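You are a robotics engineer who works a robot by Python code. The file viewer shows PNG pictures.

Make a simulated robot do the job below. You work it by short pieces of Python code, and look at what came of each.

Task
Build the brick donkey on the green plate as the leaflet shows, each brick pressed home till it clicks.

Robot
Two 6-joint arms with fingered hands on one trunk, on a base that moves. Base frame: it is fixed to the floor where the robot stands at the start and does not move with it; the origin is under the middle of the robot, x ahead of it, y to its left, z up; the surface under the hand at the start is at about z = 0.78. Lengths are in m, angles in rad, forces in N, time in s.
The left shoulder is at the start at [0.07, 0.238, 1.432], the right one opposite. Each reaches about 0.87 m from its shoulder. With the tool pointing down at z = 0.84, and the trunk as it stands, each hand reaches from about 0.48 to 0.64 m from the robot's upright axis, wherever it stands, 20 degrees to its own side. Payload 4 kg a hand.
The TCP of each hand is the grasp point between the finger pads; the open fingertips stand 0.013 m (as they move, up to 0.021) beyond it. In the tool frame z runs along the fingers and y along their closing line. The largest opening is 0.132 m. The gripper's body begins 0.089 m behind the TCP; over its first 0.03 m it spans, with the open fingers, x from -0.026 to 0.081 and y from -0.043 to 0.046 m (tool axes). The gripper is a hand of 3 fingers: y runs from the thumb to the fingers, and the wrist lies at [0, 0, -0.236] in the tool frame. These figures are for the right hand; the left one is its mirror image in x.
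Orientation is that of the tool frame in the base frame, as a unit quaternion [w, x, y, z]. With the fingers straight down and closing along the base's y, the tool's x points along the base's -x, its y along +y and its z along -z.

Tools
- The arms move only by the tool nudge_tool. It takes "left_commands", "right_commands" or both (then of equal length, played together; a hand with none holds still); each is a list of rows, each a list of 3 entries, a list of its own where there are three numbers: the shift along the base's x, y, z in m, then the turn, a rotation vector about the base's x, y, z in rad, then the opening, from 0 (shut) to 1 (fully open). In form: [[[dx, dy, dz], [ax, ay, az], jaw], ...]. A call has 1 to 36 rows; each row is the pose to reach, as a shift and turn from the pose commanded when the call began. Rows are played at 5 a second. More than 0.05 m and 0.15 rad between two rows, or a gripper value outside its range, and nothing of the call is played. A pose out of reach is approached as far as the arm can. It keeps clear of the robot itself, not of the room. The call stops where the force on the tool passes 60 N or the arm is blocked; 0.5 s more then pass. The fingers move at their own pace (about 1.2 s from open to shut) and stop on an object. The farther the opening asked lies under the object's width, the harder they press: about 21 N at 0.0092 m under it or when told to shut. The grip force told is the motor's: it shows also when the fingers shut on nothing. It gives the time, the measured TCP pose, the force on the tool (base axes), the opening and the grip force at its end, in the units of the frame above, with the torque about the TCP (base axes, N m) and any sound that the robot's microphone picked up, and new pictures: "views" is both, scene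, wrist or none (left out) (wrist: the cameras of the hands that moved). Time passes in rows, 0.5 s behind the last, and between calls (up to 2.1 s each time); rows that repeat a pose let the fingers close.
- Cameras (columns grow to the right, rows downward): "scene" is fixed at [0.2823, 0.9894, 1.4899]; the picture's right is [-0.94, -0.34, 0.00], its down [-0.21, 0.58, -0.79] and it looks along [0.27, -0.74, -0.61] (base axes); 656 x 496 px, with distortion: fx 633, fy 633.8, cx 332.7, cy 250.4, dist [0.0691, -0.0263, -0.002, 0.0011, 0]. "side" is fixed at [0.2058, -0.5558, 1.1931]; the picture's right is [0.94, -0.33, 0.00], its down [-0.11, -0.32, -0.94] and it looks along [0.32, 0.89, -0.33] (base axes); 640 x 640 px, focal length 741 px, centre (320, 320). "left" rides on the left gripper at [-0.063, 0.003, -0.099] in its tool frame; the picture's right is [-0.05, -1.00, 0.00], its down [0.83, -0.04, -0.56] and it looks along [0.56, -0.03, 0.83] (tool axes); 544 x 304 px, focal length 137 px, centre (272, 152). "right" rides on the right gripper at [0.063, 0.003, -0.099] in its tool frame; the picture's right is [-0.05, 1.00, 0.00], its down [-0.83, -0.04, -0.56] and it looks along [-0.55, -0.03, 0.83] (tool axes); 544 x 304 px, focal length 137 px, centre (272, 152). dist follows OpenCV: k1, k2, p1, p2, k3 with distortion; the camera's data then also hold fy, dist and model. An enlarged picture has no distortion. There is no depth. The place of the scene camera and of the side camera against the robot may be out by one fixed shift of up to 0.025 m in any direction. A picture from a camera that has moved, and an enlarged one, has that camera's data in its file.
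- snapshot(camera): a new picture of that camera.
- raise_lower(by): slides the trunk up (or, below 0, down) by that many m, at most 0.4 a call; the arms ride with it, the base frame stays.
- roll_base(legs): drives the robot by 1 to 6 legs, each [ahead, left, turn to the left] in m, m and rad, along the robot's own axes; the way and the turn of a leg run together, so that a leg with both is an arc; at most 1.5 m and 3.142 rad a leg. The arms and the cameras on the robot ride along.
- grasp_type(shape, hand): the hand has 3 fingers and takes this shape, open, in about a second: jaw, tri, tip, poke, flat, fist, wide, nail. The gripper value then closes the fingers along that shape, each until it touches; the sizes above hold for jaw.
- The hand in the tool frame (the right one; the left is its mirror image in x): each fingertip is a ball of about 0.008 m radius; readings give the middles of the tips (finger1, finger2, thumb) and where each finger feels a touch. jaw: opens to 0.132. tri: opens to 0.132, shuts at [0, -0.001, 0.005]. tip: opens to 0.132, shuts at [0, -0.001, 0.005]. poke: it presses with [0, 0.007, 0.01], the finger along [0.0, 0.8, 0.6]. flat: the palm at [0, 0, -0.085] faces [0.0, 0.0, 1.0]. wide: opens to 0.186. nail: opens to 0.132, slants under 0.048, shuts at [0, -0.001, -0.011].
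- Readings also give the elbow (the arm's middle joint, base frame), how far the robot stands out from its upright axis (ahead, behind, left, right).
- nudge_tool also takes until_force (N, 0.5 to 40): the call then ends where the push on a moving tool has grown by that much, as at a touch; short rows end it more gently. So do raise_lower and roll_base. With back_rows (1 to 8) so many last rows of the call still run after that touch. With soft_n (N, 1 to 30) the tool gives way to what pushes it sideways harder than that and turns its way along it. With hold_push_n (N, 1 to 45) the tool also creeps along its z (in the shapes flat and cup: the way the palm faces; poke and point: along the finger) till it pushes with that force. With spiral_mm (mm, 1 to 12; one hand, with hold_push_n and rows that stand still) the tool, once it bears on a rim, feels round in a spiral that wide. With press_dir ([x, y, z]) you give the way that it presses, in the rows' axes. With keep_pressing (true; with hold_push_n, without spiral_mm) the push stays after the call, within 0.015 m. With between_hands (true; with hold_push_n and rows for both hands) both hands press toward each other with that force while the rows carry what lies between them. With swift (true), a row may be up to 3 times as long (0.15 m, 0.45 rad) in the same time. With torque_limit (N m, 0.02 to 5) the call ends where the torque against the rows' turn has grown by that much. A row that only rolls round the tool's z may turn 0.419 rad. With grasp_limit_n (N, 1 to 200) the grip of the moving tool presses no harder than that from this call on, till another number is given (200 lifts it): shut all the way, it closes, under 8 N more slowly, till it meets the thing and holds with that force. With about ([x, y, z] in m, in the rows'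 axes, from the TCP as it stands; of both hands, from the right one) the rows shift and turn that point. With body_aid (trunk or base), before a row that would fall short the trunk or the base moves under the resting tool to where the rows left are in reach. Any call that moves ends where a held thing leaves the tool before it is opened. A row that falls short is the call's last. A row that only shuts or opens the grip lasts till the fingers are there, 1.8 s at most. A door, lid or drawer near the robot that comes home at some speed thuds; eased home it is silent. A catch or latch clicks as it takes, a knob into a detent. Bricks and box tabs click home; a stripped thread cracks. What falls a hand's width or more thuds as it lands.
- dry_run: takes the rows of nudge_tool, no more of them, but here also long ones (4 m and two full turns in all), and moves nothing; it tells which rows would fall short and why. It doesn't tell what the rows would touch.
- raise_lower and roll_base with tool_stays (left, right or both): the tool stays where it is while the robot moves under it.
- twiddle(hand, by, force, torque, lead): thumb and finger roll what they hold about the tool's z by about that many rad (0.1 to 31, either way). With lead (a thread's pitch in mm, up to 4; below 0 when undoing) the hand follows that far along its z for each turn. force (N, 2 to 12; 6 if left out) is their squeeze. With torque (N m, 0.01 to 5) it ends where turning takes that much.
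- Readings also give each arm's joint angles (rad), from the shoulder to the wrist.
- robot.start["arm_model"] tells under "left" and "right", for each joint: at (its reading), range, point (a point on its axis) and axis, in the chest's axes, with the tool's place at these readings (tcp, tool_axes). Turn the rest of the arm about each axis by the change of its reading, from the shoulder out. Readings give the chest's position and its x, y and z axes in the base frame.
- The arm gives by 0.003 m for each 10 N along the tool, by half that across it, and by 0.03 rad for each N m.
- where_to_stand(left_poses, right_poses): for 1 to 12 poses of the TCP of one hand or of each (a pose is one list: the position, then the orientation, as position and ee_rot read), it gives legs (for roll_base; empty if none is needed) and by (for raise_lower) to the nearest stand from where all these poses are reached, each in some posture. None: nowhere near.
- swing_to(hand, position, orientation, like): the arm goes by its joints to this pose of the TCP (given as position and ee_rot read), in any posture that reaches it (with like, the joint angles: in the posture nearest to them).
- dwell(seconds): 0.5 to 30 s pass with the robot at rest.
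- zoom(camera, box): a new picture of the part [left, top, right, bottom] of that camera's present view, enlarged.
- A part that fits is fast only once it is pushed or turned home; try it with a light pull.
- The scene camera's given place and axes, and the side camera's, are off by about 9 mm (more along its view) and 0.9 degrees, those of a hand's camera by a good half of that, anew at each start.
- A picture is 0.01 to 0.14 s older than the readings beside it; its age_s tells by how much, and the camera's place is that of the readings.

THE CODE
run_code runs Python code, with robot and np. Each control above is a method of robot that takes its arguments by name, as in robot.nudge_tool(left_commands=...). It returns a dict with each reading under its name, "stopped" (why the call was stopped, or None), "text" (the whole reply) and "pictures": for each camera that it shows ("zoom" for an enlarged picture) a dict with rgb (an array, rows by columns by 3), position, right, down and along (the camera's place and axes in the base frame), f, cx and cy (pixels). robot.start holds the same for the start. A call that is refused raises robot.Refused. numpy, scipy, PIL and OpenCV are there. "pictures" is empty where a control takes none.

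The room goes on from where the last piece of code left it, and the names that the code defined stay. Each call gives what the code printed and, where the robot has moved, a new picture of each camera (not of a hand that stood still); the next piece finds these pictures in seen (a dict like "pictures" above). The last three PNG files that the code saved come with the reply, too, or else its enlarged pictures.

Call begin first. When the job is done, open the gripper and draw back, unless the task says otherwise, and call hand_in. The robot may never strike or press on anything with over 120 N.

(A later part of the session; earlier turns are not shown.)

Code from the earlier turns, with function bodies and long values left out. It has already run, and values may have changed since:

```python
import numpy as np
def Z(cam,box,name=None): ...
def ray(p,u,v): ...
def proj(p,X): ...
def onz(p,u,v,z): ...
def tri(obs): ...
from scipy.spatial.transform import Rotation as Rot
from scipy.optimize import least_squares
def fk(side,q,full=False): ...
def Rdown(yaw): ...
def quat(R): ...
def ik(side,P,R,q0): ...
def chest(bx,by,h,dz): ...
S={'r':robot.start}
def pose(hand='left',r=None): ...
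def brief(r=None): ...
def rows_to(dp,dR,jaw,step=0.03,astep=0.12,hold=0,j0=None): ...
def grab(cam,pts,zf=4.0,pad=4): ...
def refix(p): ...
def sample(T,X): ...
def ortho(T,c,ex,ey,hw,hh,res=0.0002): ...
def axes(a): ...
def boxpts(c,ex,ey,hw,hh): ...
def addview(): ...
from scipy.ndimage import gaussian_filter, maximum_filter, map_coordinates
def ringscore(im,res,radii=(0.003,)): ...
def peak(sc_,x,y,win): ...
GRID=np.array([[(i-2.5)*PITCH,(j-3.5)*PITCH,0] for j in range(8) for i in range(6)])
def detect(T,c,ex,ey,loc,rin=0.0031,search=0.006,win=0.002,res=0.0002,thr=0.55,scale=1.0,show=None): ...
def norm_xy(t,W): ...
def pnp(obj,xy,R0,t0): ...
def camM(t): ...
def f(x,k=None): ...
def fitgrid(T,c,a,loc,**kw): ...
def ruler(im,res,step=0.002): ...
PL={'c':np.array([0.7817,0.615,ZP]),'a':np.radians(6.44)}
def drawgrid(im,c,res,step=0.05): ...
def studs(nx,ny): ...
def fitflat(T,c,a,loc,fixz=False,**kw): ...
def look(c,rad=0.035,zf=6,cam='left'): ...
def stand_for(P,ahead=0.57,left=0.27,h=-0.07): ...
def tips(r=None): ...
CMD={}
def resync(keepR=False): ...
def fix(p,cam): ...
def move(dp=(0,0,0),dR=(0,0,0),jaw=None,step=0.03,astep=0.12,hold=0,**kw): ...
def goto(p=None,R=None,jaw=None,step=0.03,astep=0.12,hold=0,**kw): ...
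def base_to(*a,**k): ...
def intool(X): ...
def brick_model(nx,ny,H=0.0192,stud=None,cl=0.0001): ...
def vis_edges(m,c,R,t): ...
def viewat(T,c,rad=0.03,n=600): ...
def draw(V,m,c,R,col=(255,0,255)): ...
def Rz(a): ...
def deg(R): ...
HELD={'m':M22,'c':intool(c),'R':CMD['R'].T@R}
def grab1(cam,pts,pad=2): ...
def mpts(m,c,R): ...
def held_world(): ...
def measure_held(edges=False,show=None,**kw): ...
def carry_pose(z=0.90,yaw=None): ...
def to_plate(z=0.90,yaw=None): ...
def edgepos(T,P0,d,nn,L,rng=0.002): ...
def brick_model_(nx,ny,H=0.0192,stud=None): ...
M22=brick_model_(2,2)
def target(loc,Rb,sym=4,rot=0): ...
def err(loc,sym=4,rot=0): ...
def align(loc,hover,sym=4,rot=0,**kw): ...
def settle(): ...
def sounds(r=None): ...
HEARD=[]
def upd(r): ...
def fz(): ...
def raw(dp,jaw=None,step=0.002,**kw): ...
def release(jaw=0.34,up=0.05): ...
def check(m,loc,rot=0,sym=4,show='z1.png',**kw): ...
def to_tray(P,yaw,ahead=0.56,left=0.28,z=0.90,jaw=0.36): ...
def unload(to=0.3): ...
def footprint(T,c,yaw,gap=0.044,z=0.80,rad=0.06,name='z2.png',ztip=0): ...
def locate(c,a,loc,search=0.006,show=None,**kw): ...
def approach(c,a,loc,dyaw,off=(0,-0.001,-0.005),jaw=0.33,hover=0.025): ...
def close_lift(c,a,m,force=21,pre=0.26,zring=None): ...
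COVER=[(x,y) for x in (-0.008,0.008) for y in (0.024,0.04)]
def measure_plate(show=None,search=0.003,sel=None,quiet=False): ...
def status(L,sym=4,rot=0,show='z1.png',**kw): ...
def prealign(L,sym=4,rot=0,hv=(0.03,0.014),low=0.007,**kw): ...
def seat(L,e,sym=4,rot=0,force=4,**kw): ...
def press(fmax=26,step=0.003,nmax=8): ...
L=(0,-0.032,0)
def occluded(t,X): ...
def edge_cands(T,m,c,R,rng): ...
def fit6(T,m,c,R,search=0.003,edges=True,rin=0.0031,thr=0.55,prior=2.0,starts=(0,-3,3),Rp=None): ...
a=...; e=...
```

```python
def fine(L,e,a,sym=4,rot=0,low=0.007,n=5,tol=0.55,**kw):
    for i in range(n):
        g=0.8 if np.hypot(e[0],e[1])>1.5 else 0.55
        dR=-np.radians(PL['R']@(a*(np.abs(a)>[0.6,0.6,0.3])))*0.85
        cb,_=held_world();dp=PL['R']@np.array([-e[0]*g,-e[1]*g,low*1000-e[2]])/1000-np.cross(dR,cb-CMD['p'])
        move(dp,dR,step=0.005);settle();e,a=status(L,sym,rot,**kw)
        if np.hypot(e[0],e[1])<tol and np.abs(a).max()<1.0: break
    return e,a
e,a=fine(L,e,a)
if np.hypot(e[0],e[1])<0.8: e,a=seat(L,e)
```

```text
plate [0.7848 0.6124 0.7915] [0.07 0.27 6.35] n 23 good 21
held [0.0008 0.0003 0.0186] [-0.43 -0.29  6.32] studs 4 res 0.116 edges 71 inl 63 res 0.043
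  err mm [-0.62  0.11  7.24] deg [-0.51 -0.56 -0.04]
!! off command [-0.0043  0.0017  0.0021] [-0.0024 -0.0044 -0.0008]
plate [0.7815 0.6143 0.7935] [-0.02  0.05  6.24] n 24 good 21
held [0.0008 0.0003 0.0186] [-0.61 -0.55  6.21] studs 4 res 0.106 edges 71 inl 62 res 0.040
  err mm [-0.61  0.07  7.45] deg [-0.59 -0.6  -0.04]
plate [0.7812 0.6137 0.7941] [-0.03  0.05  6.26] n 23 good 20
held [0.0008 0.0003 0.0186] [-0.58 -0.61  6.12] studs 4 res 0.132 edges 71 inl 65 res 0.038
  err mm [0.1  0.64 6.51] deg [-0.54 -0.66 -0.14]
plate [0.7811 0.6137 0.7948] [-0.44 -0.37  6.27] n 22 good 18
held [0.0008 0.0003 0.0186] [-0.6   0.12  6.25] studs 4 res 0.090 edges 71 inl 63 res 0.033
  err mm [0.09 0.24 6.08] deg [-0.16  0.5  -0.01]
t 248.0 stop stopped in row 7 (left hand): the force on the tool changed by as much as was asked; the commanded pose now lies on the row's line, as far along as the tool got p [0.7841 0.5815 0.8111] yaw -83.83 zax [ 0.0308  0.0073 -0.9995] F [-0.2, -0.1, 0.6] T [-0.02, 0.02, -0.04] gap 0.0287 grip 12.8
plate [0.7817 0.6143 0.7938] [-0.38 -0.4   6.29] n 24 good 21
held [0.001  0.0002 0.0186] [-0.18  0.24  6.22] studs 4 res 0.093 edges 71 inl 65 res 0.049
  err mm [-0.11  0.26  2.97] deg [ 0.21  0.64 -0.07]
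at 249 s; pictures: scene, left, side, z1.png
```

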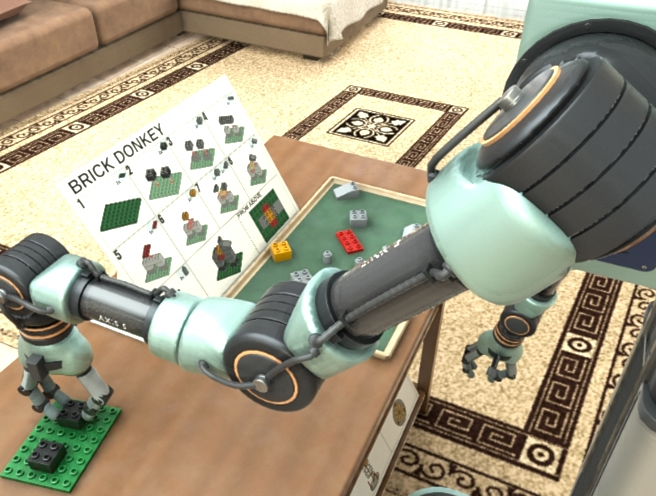

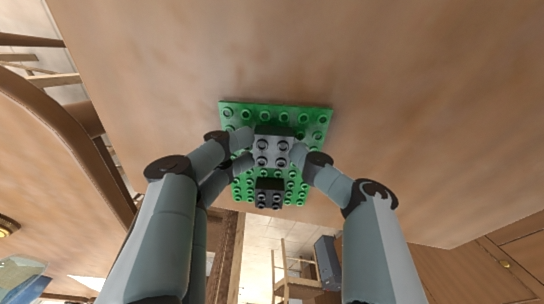

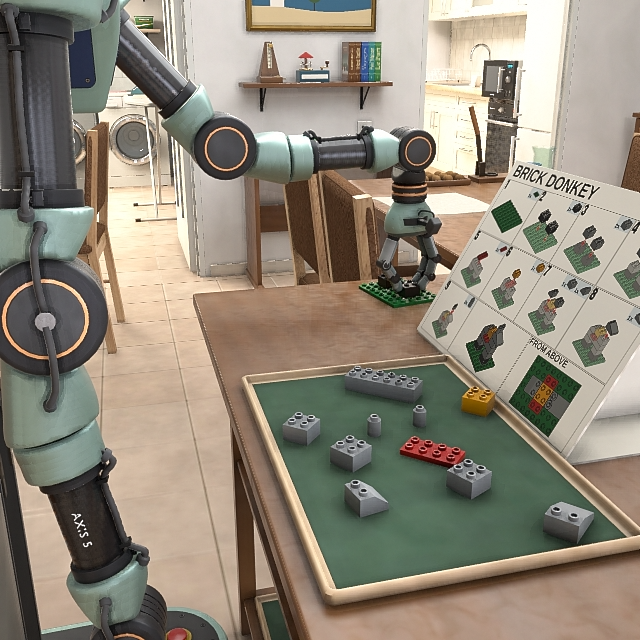

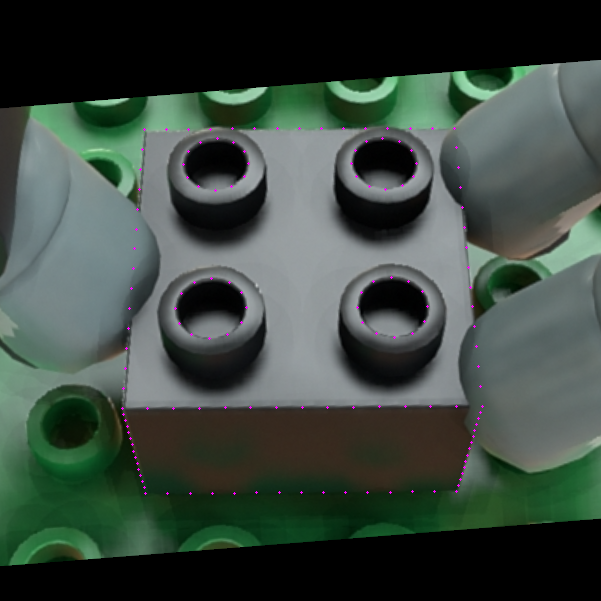

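```python
raw((0,0,-0.004),step=0.001);print(fz())
raw((0,0,0),jaw=0.0,grasp_limit_n=21)
ok=press();print(ok);tips();e,a=status(L)
```

```text
[-1.41  1.27  6.99]
  press F [-1.34  0.45  9.51] z 0.8091
  press F [-2.49  0.78 10.44] z 0.808
>>> 253.9 heard: click
  press F [-3.64  2.01 15.02] z 0.806
True
tips [[-0.0123, 0.0223, 0.0047], [0.0121, 0.0219, 0.0056], [0.0007, -0.0212, 0.0026]] ['left_touch: [[-0.0124, 0.0162, 0.0038], [0.0122, 0.0161, 0.004], [0.0001, -0.0147, 0.0032]]']
plate [0.7825 0.6139 0.7934] [-0.42 -0.04  6.31] n 24 good 19
held [ 0.0011 -0.      0.017 ] [-0.58 -0.01  6.14] studs 4 res 0.101 edges 74 inl 66 res 0.051
  err mm [-0.07  0.3  -0.36] deg [-0.16  0.03 -0.16]
at 254 s; pictures: scene, left, side, z1.png
```

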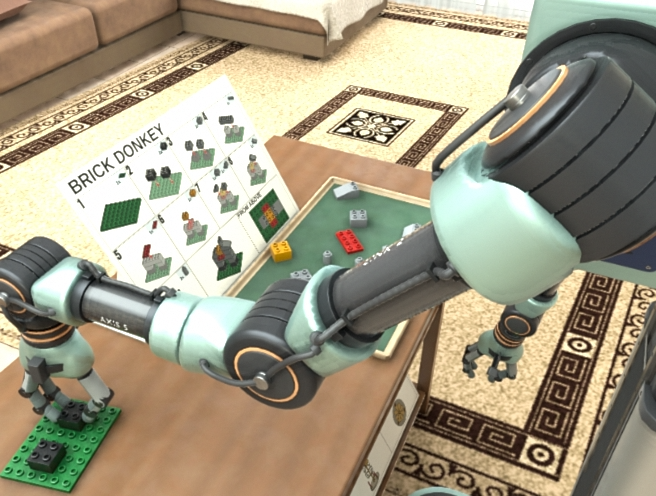

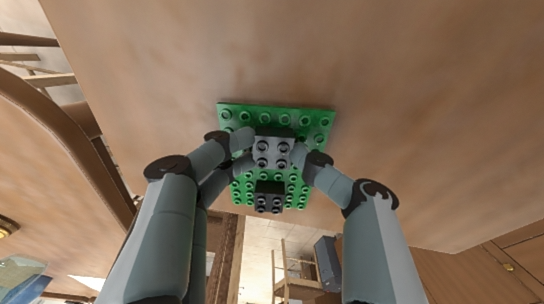

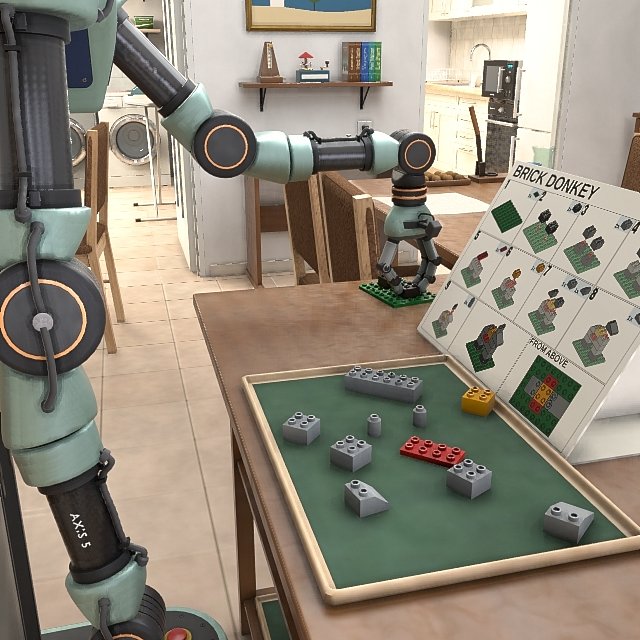

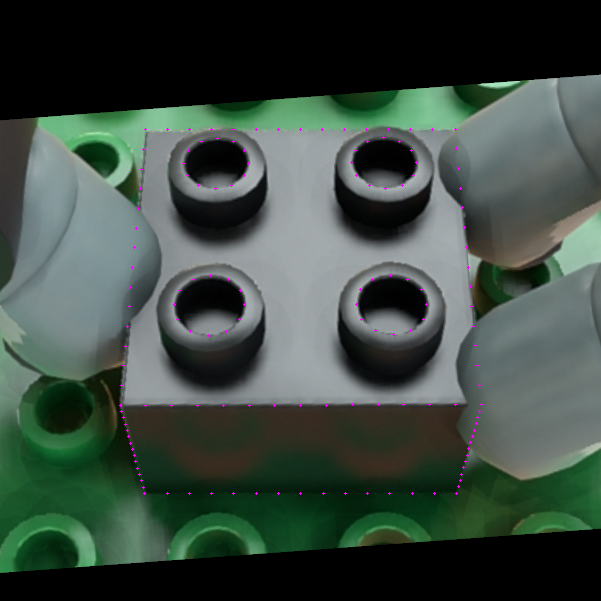

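```python
release();COVER+=[(x,y) for x in (-0.008,0.008) for y in (-0.024,-0.04)]
measure_plate();check(M22,L,show='z3.png')
G1=np.array([0.5704,0.0012,0.8115]);aG=np.radians(21.5)
to_tray(G1,aG-np.pi/2,0.56,0.27)
goto(G1+[0,0,0.045],Rdown(aG-np.pi/2));G1,aG=locate(G1,aG,studs(2,2),0.007)
footprint(look(G1,0.05,4),G1,aG-np.pi/2)
```

```text
unloaded [-0.27 -0.63  0.74]
t 259.5 stop None p [0.7851 0.5824 0.8069] yaw -83.83 zax [ 0.0308  0.0073 -0.9995] F [-0.3, -0.1, 0.3] T [0.01, 0.02, -0.01] gap 0.0447 grip 0.0
plate [0.7823 0.6141 0.7938] [-0.03 -0.02  6.25] n 32 good 30
placed err [-0.01  0.15 -0.42] [-0.31  0.02  0.05] studs 4 res 0.031 edges 85 inl 84 res 0.045
base [-0.0044, 0.376, -0.067] None
base [0.0024, -0.2336, -0.054] None
loc [0.5684 0.0033 0.811 ] 21.8 4 0.007 in tool [ 0.0027 -0.0011  0.0455]
at 272 s; pictures: scene, right, left, side, z3.png, z2.png
```

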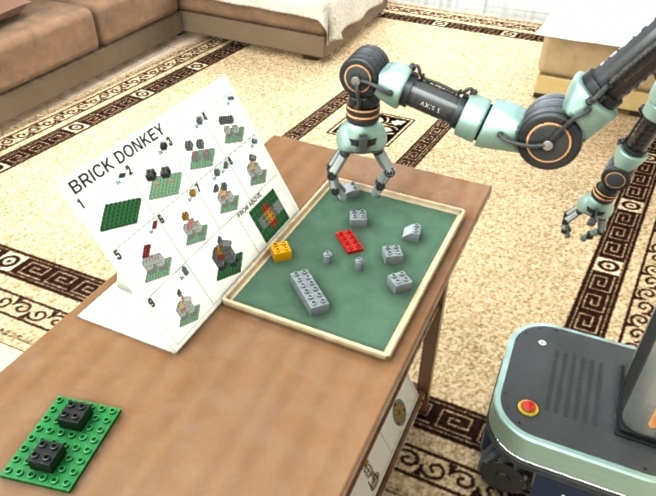

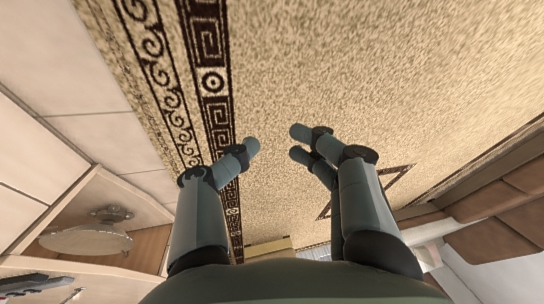

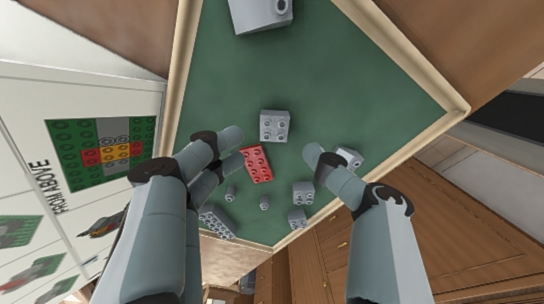

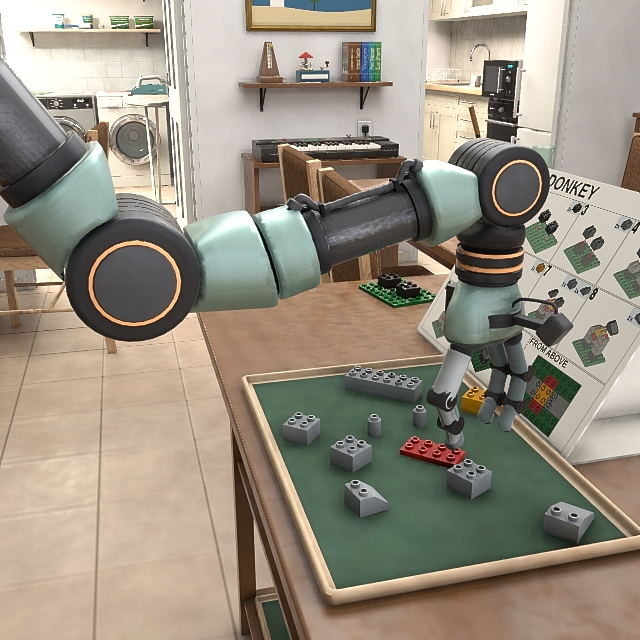

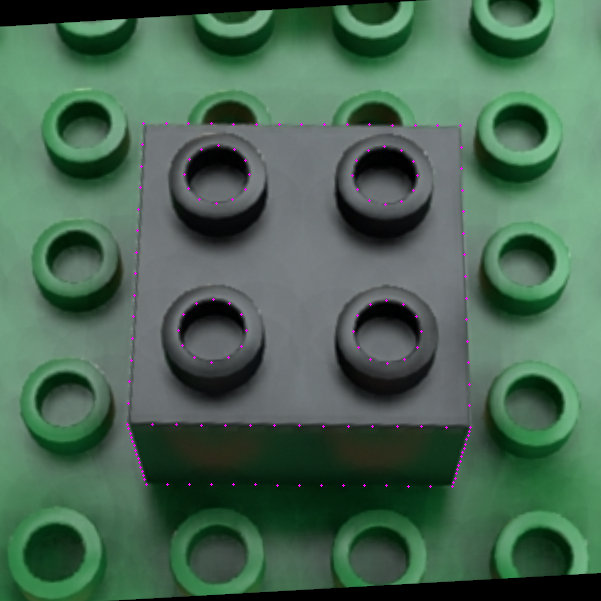

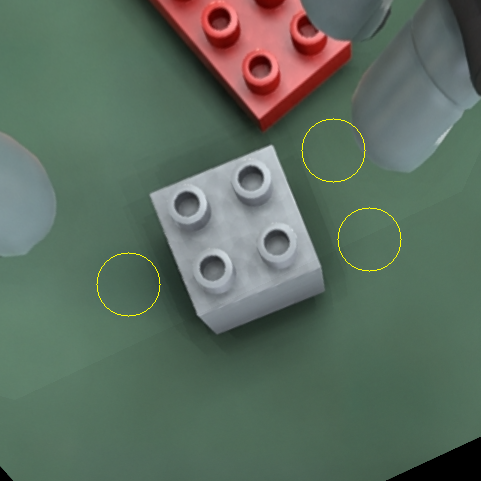

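```python
G1,aG=approach(G1,aG,studs(2,2),-np.pi/2,off=(0,-0.0005,-0.007))
close_lift(G1,aG,M22,force=13)
to_plate()
BH=0.0192
def prealign(L,sym=4,rot=0,hv=(0.03,0.014),low=0.007,**kw):
    align(L,hv[0],sym,rot);settle();resync();measure_plate(search=0.006);measure_held(edges=True,**kw)
    align(L,hv[1],sym,rot,step=0.01);settle();e,a=status(L,sym,rot,**kw)
    return fine(L,e,a,sym,rot,low,**kw)
L=(0,0.032,BH);e,a=prealign(L)
if np.hypot(e[0],e[1])<0.8: e,a=seat(L,e)
```

```text
loc [0.5688 0.0021 0.8123] 22.1 4 0.014 in tool [-0.0012 -0.0006  0.0167]
loc [0.5698 0.0035 0.8124] 21.8 4 0.006 in tool [0.0008 0.0009 0.006 ]
loc [0.5698 0.0036 0.8126] 21.5 4 0.004 in tool [ 0.0002 -0.0005 -0.0072]
t 279.7 stop None p [0.5695 0.0015 0.8039] yaw -67.98 zax [-0.0022  0.0039 -1.    ] F [1.0, -0.1, -0.2] T [0.01, 0.02, 0.02] gap 0.0277 grip 13.0
tips [[-0.0112, 0.0219, 0.0049], [0.012, 0.0227, 0.0058], [-0.0005, -0.0219, 0.0035]] ['left_touch: [[-0.0113, 0.0161, 0.0046], [0.0116, 0.0166, 0.005], [-0.0003, -0.0164, 0.0042]]']
t 282.1 stop None p [0.5686 0.003  0.8585] yaw -67.98 zax [-0.0022  0.0039 -1.    ] F [0.4, 0.1, -0.5] T [-0.01, 0.0, 0.03] gap 0.028 grip 13.0
held [0.0001 0.     0.0153] [-0.12  0.65 21.78] studs 4 res 0.022 edges 82 inl 72 res 0.041
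base [0.0528, 0.3802, -0.072] None
base [0.1656, 0.3717, -0.07] None
plate [0.783  0.6147 0.7934] [ 0.23 -0.07  6.27] n 31 good 27
held [0.     0.     0.0153] [-0.55 -0.07  6.34] studs 4 res 0.039 edges 77 inl 68 res 0.053
plate [0.783 0.614 0.794] [0.36 0.18 6.19] n 30 good 24
held [-0.0001  0.0001  0.0152] [ 0.3  -0.26  6.18] studs 4 res 0.034 edges 79 inl 65 res 0.050
  err mm [ 0.03  0.62 13.47] deg [-0.06 -0.44 -0.  ]
plate [0.7838 0.6137 0.7928] [0.42 0.11 6.19] n 32 good 27
held [-0.0001  0.0001  0.0151] [ 0.53 -0.16  6.22] studs 4 res 0.017 edges 79 inl 67 res 0.058
  err mm [-0.83  0.69  8.2 ] deg [ 0.11 -0.27  0.04]
plate [0.7833 0.6135 0.7925] [0.41 0.15 6.19] n 31 good 23
held [-0.0001  0.      0.0151] [ 0.33 -0.14  6.24] studs 4 res 0.025 edges 79 inl 67 res 0.052
  err mm [0.14 0.41 7.25] deg [-0.08 -0.29  0.05]
t 299.1 stop stopped in row 8 (left hand): the force on the tool changed by as much as was asked; the commanded pose now lies on the row's line, as far along as the tool got p [0.78   0.6472 0.8265] yaw -83.76 zax [ 0.0148  0.0135 -0.9998] F [0.4, 0.4, 1.2] T [-0.01, 0.0, -0.02] gap 0.0275 grip 13.0
plate [0.7828 0.6159 0.7931] [0.28 0.15 6.27] n 30 good 26
held [-0.     -0.0003  0.015 ] [ 0.76 -0.72  6.21] studs 4 res 0.017 edges 79 inl 66 res 0.048
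  err mm [0.06 0.04 3.29] deg [ 0.48 -0.87 -0.06]
at 300 s; pictures: scene, right, left, side, z1.png
```

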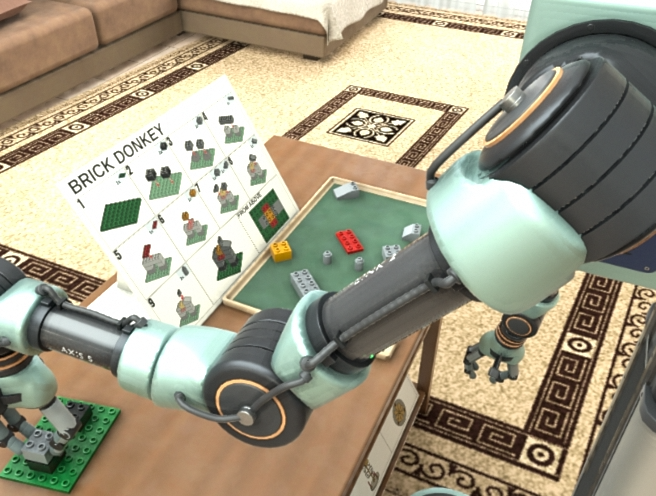

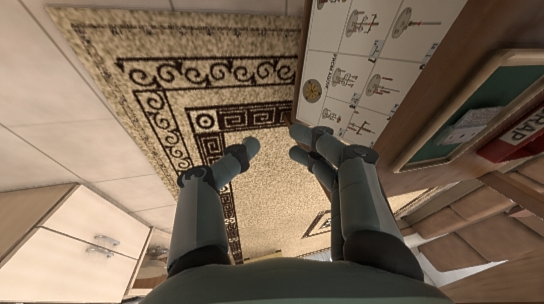

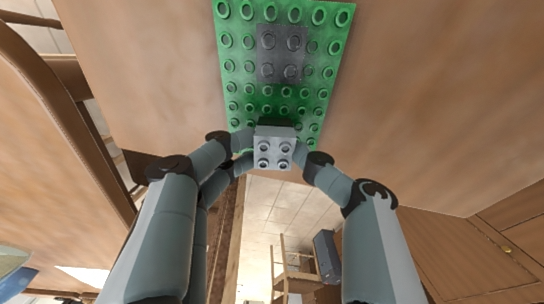

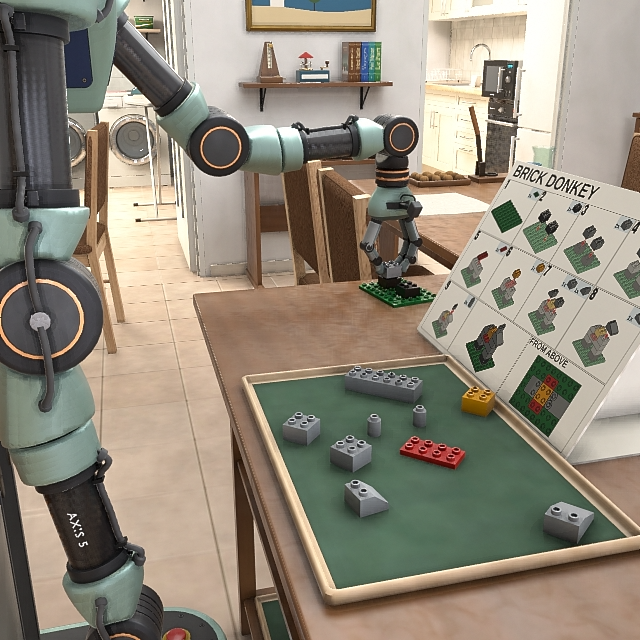

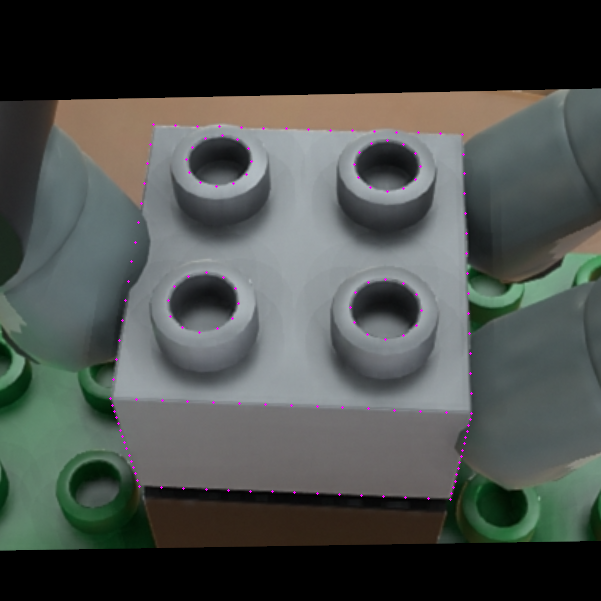

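```python
def press_home(L,fmax=26,sym=4,rot=0,grip=21,**kw):
    raw((0,0,-0.004),step=0.001);print(fz())
    raw((0,0,0),jaw=0.0,grasp_limit_n=grip)
    ok=press(fmax);print('clicked',ok);status(L,sym,rot,**kw);return ok
ok=press_home(L)
if ok:
    release();measure_plate();check(M22,L,show='z3.png')
    G2=np.array([0.4773,0.0873,0.8115]);aG=np.radians(30)
    to_tray(G2,aG-np.pi/2,0.54,0.27)
    goto(G2+[0,0,0.045],Rdown(aG-np.pi/2));G2,aG=locate(G2,aG,studs(2,2),0.007)
    footprint(look(G2,0.05,4),G2,aG-np.pi/2)
```

```text
[-0.46  0.81  7.26]
  press F [-2.16  0.75 10.53] z 0.825
  press F [-1.77  0.97 11.34] z 0.8227
>>> 304.9 heard: click
  press F [-2.73  0.48 16.42] z 0.8214
clicked True
plate [0.7823 0.6146 0.793 ] [0.3  0.53 6.26] n 30 good 26
held [ 0.     -0.0004  0.0134] [0.33 0.35 6.13] studs 4 res 0.021 edges 77 inl 64 res 0.049
  err mm [0.13 0.12 0.03] deg [ 0.03 -0.18 -0.12]
unloaded [-0.19  0.39  0.74]
t 311.4 stop None p [0.7792 0.6473 0.8227] yaw -83.67 zax [ 0.015   0.0107 -0.9998] F [0.5, 0.1, 0.9] T [-0.02, -0.03, -0.03] gap 0.0447 grip 0.1
plate [0.7815 0.6148 0.7939] [-0.07  0.03  6.33] n 37 good 34
placed err [ 0.22 -0.03 -0.04] [-0.12 -0.07 -0.13] studs 4 res 0.023 edges 84 inl 69 res 0.058
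base [0.0068, 0.3714, -0.075] None
base [-0.0834, -0.1546, -0.077] None
loc [0.4726 0.0881 0.8141] 28.4 4 0.011 in tool [ 0.003  -0.0037  0.0424]
at 325 s; pictures: scene, right, left, side, z1.png, z3.png, z2.png
```

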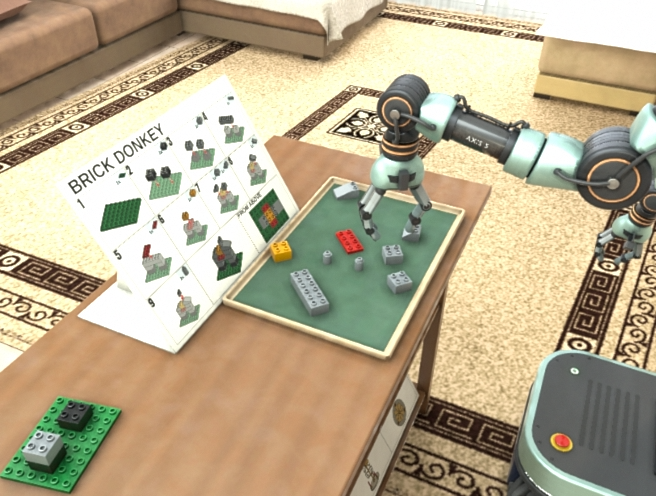

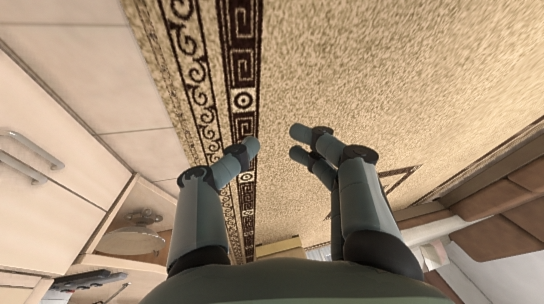

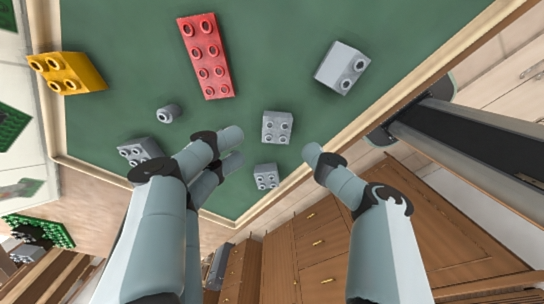

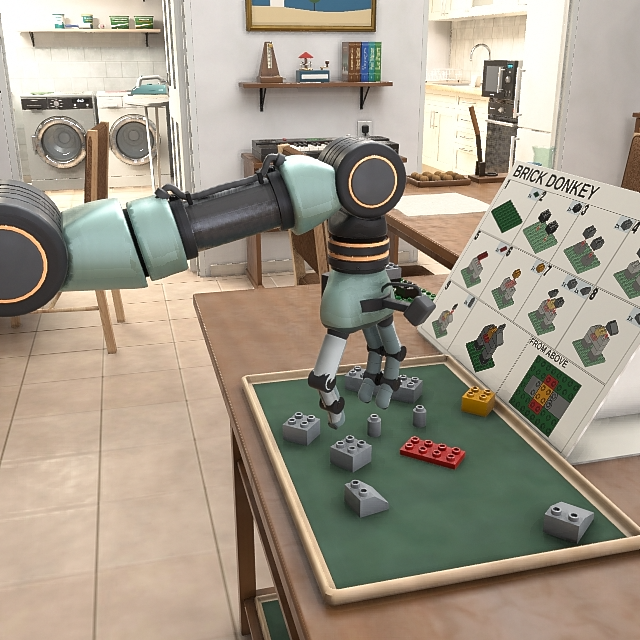

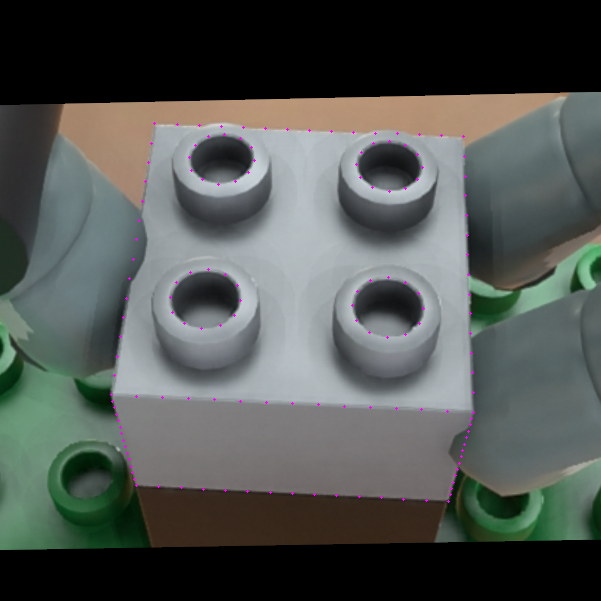

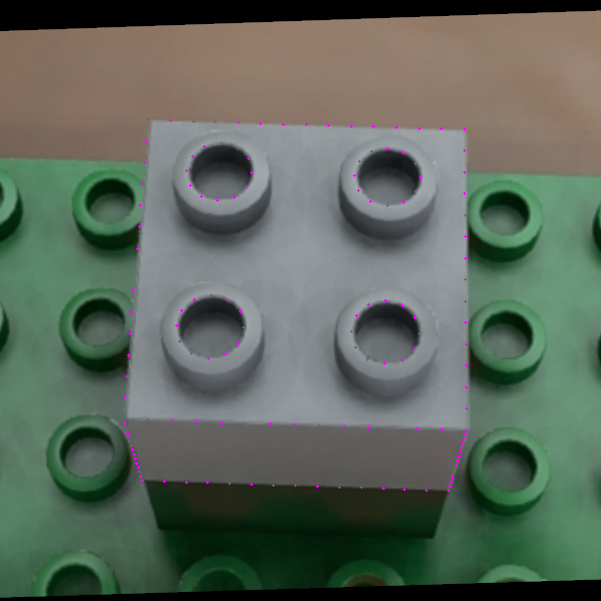

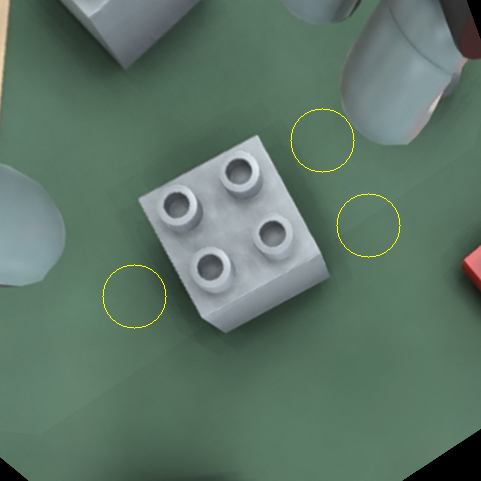

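```python
G2,aG=approach(G2,aG,studs(2,2),-np.pi/2,off=(0,-0.0005,-0.007))
close_lift(G2,aG,M22,force=13)
to_plate()
L=(0,-0.032,BH);e,a=prealign(L)
if np.hypot(e[0],e[1])<0.8: e,a=seat(L,e)
if np.hypot(e[0],e[1])<0.6 and e[2]<3.6: ok=press_home(L)
```

```text
loc [0.4736 0.0897 0.8139] 28.2 4 0.010 in tool [0.0009 0.0012 0.0182]
loc [0.4728 0.0891 0.8134] 28.6 4 0.013 in tool [-0.0001 -0.0015  0.0065]
loc [0.4728 0.0882 0.814 ] 28.5 4 0.024 in tool [-0.0009 -0.0009 -0.0076]
loc [0.4732 0.0877 0.8139] 28.6 4 0.015 in tool [-0.0007 -0.0005 -0.007 ]
t 332.2 stop None p [0.4764 0.0885 0.8046] yaw -61.34 zax [-0.0027 -0.0007 -1.    ] F [0.6, 0.1, 0.8] T [0.01, 0.01, 0.02] gap 0.0277 grip 12.8
tips [[-0.0115, 0.0218, 0.0054], [0.0119, 0.022, 0.0048], [-0.0001, -0.0219, 0.0043]] ['left_touch: [[-0.0106, 0.0159, 0.0055], [0.0124, 0.0167, 0.0057], [-0.0001, -0.0148, 0.0043]]']
!! off command [ 0.0045 -0.0002 -0.0035] [-0.0007  0.0027  0.001 ]
t 334.3 stop None p [0.4791 0.0887 0.8585] yaw -61.49 zax [ 0.  0. -1.] F [0.8, 0.0, 0.1] T [0.03, 0.02, 0.03] gap 0.0277 grip 12.9
held [-0.0007  0.0001  0.0154] [-0.01  1.28 28.13] studs 4 res 0.056 edges 82 inl 73 res 0.042
base [0.0518, 0.3671, -0.074] None
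base [0.164, 0.3684, -0.08] None
plate [0.7812 0.6146 0.7938] [-0.05  0.11  6.32] n 17 good 17
held [-0.0007  0.      0.0152] [ 0.09 -0.89  6.35] studs 4 res 0.056 edges 82 inl 71 res 0.045
plate [0.7841 0.6151 0.7909] [0.01 0.05 6.33] n 20 good 19
held [-0.0006  0.0002  0.0152] [ 0.02 -0.34  6.14] studs 4 res 0.058 edges 82 inl 73 res 0.054
  err mm [-2.7  -0.09 16.89] deg [ 0.01 -0.39 -0.2 ]
plate [0.7841 0.6153 0.7907] [0.05 0.03 6.31] n 22 good 18
held [-0.0007  0.      0.0151] [0.02 0.07 6.34] studs 4 res 0.047 edges 81 inl 69 res 0.052
  err mm [-0.74 -0.36  7.38] deg [-0.02  0.05  0.03]
plate [0.7838 0.6153 0.7904] [0.07 0.02 6.32] n 21 good 17
held [-0.0008  0.      0.015 ] [0.04 0.08 6.35] studs 4 res 0.047 edges 81 inl 64 res 0.050
  err mm [-0.02 -0.19  7.33] deg [-0.03  0.07  0.04]
t 351.0 stop stopped in row 9 (left hand): the force on the tool changed by as much as was asked; the commanded pose now lies on the row's line, as far along as the tool got p [0.7835 0.5837 0.8282] yaw -83.19 zax [-0.0042 -0.0017 -1.    ] F [0.9, -0.9, 0.3] T [-0.01, 0.01, 0.0] gap 0.0285 grip 13.0
plate [0.7803 0.614  0.7945] [0.03 0.03 6.26] n 20 good 17
held [-0.0009 -0.0001  0.0149] [-0.55 -0.04  6.2 ] studs 4 res 0.047 edges 82 inl 67 res 0.049
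  err mm [0.08 0.01 3.14] deg [-0.57 -0.06 -0.06]
[-0.79 -0.2   6.74]
  press F [-1.54 -0.25  9.76] z 0.8224
>>> 355.6 heard: click
  press F [-2.96  1.44 11.5 ] z 0.823
clicked True
plate [0.781  0.6143 0.7942] [0.02 0.23 6.24] n 19 good 18
held [-0.0006 -0.0002  0.0138] [0.04 0.47 6.3 ] studs 4 res 0.020 edges 82 inl 71 res 0.057
  err mm [ 0.05  0.16 -0.03] deg [0.02 0.23 0.05]
at 356 s; pictures: scene, right, left, side, z1.png
```

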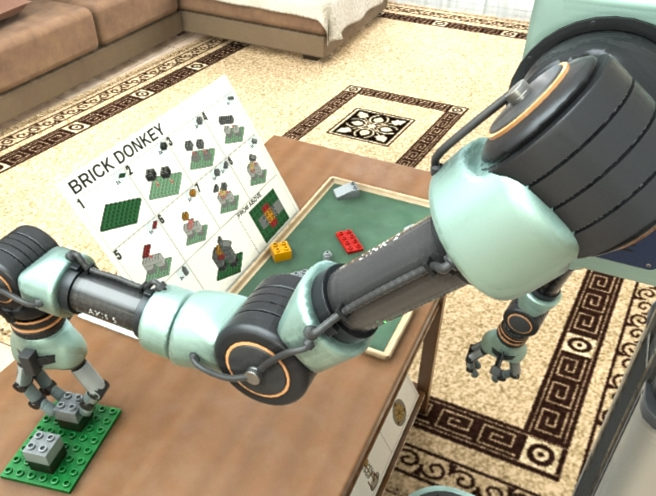

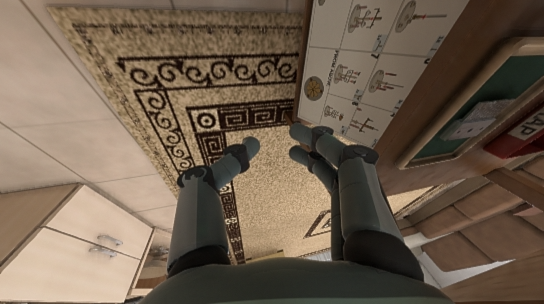

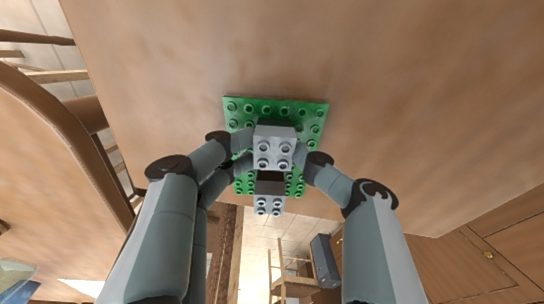

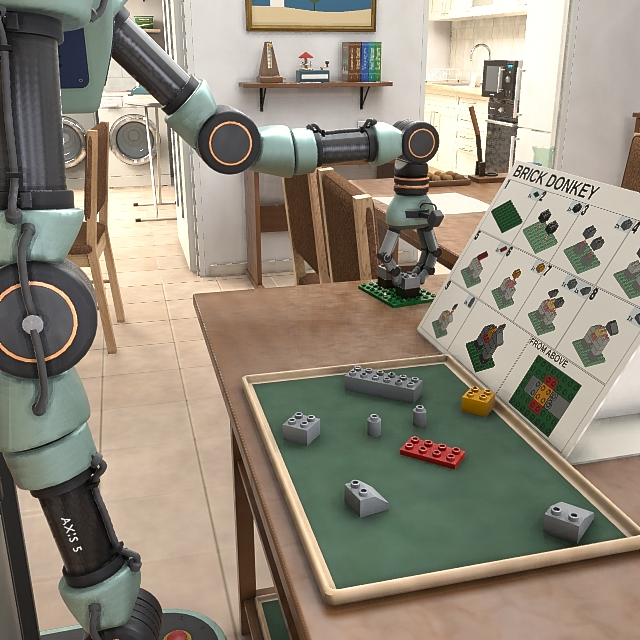

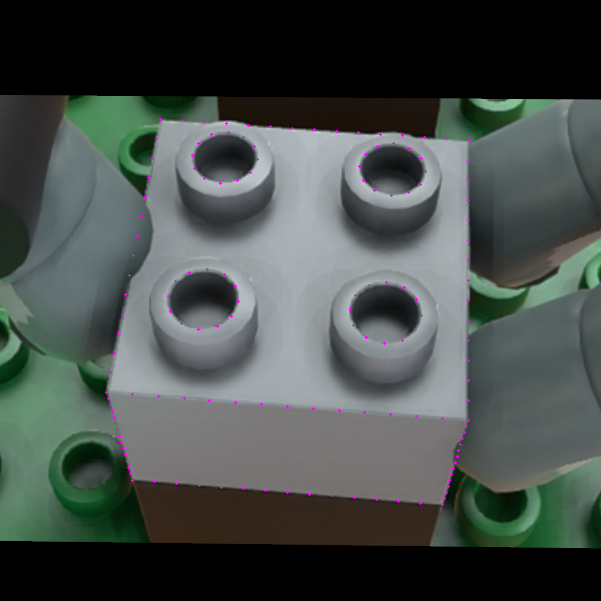

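```python
release();measure_plate();check(M22,L,show='z3.png')
upd(robot.raise_lower(by=0.025));settle();resync();print(S['r']['chest position'])
LB=np.array([0.5817,0.2355,0.8115]);aL=np.radians(43.8);M26=brick_model_(2,6)
to_tray(LB,aL-np.pi/2,0.56,0.27,z=0.91)
goto(LB+[0,0,0.045],Rdown(aL-np.pi/2));LB,aL=locate(LB,aL,studs(2,6),0.007)
LB,aL=approach(LB,aL,studs(2,6),-np.pi/2,off=(0,-0.0005,-0.007))
close_lift(LB,aL,M26,force=13)
```

```text
unloaded [0.11 0.02 0.84]
t 361.3 stop None p [0.784  0.5842 0.8231] yaw -83.19 zax [-0.0013 -0.0015 -1.    ] F [0.0, 0.4, -0.3] T [0.0, 0.0, 0.01] gap 0.0455 grip 0.1
plate [0.7817 0.6144 0.7937] [ 0.03 -0.05  6.02] n 32 good 31
placed err [ 0.14 -0.01  0.14] [-0.15  0.16 -0.08] studs 4 res 0.034 edges 86 inl 77 res 0.041
[0.1648, 0.3675, 1.3342]
base [0.0033, 0.3671, -0.079] None
base [0.0079, 0.0033, -0.082] None
loc [0.5806 0.2366 0.8112] 43.4 12 0.017 in tool [ 0.0016 -0.      0.0453]
loc [0.5816 0.2383 0.8116] 43.5 12 0.023 in tool [0.0005 0.0014 0.0176]
loc [0.581  0.2385 0.8127] 43.5 12 0.027 in tool [ 0.0006 -0.0007  0.0049]
loc [0.5813 0.239  0.8133] 43.5 12 0.027 in tool [ 0.0001  0.     -0.0076]
loc [0.5809 0.2388 0.8133] 43.5 12 0.019 in tool [ 0.0002 -0.0009 -0.0071]
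t 382.7 stop None p [0.5831 0.2371 0.8046] yaw -46.52 zax [-0.0034 -0.0029 -1.    ] F [-0.4, -0.1, 0.5] T [-0.01, -0.02, 0.03] gap 0.0263 grip 12.7
tips [[-0.0117, 0.0225, 0.0048], [0.0128, 0.021, 0.005], [-0.0007, -0.0224, 0.0038]] ['left_touch: [[-0.0113, 0.0163, 0.0052], [0.0121, 0.016, 0.0038], [0.0003, -0.0167, 0.0046]]']
t 385.0 stop None p [0.5813 0.2367 0.8601] yaw -46.52 zax [-0.0034 -0.0029 -1.    ] F [0.3, 0.2, -0.4] T [-0.01, -0.01, -0.01] gap 0.0263 grip 12.5
held [ 0.0002 -0.0002  0.0153] [-0.2   1.04 43.76] studs 12 res 0.040 edges 141 inl 113 res 0.052
at 385 s; pictures: scene, right, left, side, z3.png, z1.png
```

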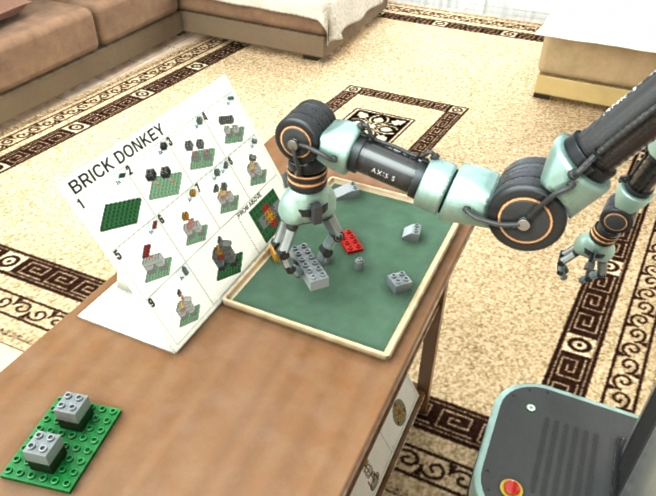

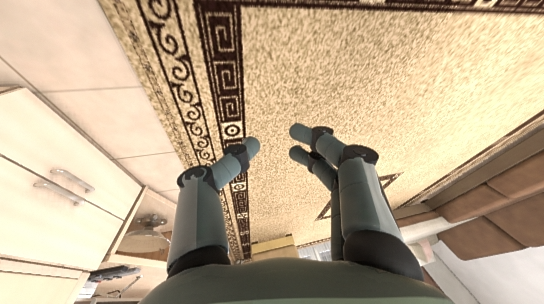

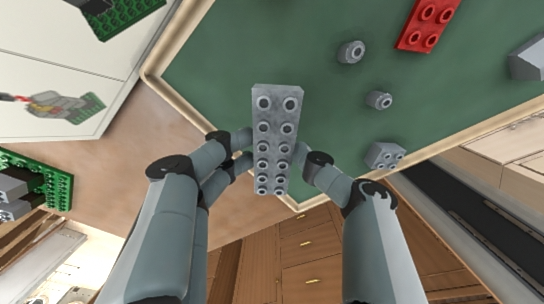

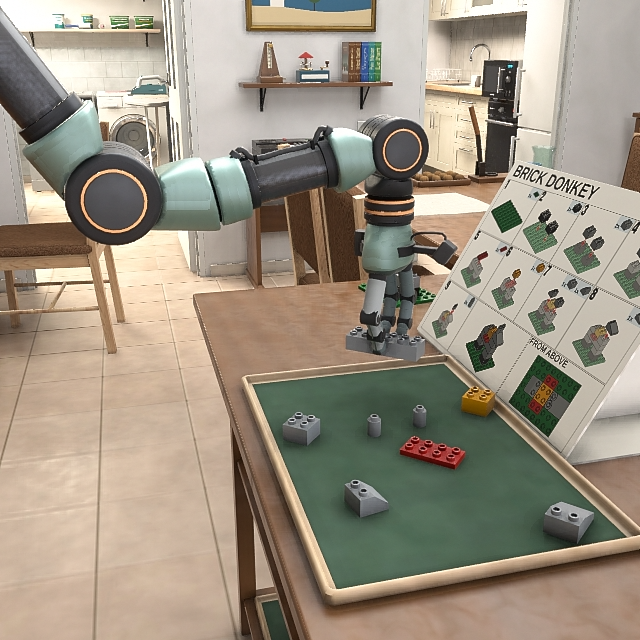

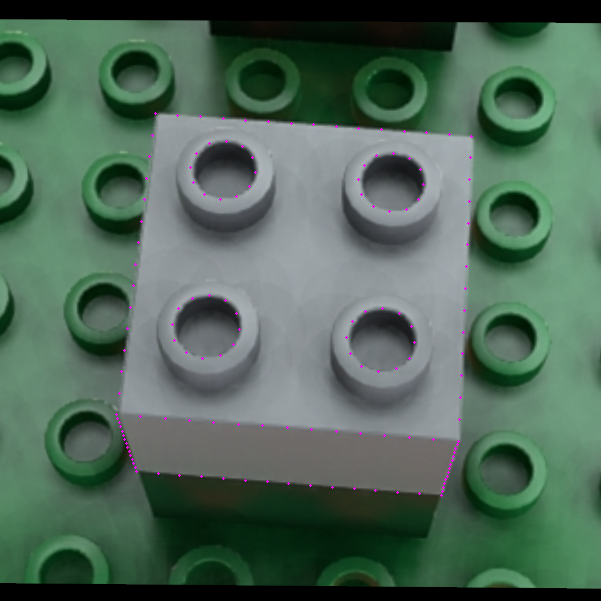

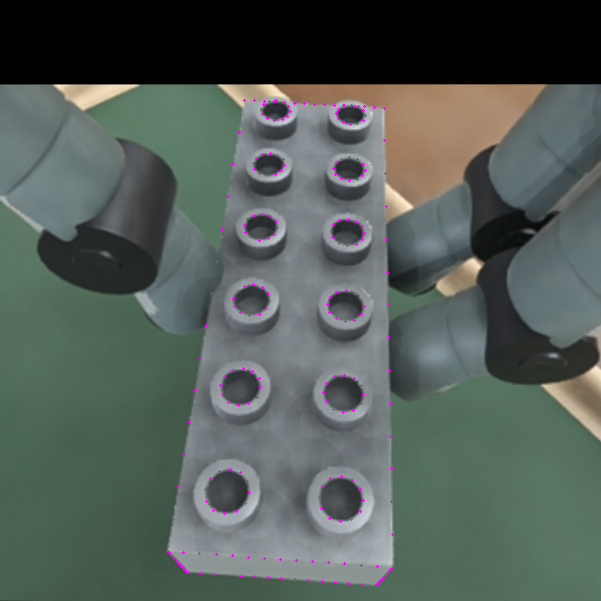

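```python
to_plate(z=0.915)
L=(0,0,2*BH);e,a=prealign(L,sym=2)
if np.hypot(e[0],e[1])<0.8: e,a=seat(L,e,sym=2)
```

```text
base [0.0444, 0.367, -0.077] None
base [0.1666, 0.371, -0.074] None
plate [0.7817 0.6148 0.794 ] [-0.1  -0.12  6.09] n 16 good 11
held [ 0.0003 -0.0004  0.0153] [ 0.2  -1.08  6.14] studs 12 res 0.044 edges 139 inl 104 res 0.052
plate [0.7818 0.6152 0.7938] [0.07 0.3  6.02] n 12 good 10
held [ 0.0002 -0.0003  0.0154] [-0.23 -0.27  6.09] studs 12 res 0.065 edges 142 inl 116 res 0.050
  err mm [-0.44 -0.25 14.11] deg [-0.3  -0.57  0.07]
plate [0.7819 0.6147 0.7934] [0.07 0.23 6.01] n 12 good 9
held [ 0.0002 -0.0004  0.0154] [-0.18 -0.08  6.1 ] studs 12 res 0.060 edges 142 inl 109 res 0.056
  err mm [-0.23  0.38  7.45] deg [-0.25 -0.31  0.09]
t 400.0 stop stopped in row 8 (left hand): the force on the tool changed by as much as was asked; the commanded pose now lies on the row's line, as far along as the tool got p [0.7816 0.6145 0.8456] yaw -84.08 zax [ 0.0055  0.0031 -1.    ] F [0.2, 1.1, 1.0] T [0.03, -0.01, 0.0] gap 0.0264 grip 12.8
plate [0.7809 0.6144 0.7936] [-0.05  0.34  6.1 ] n 12 good 11
held [ 0.0002 -0.0004  0.0153] [-0.41  0.03  6.11] studs 12 res 0.058 edges 141 inl 110 res 0.072
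  err mm [0.26 0.14 3.27] deg [-0.36 -0.3   0.01]
at 401 s; pictures: scene, right, left, side, z1.png
```

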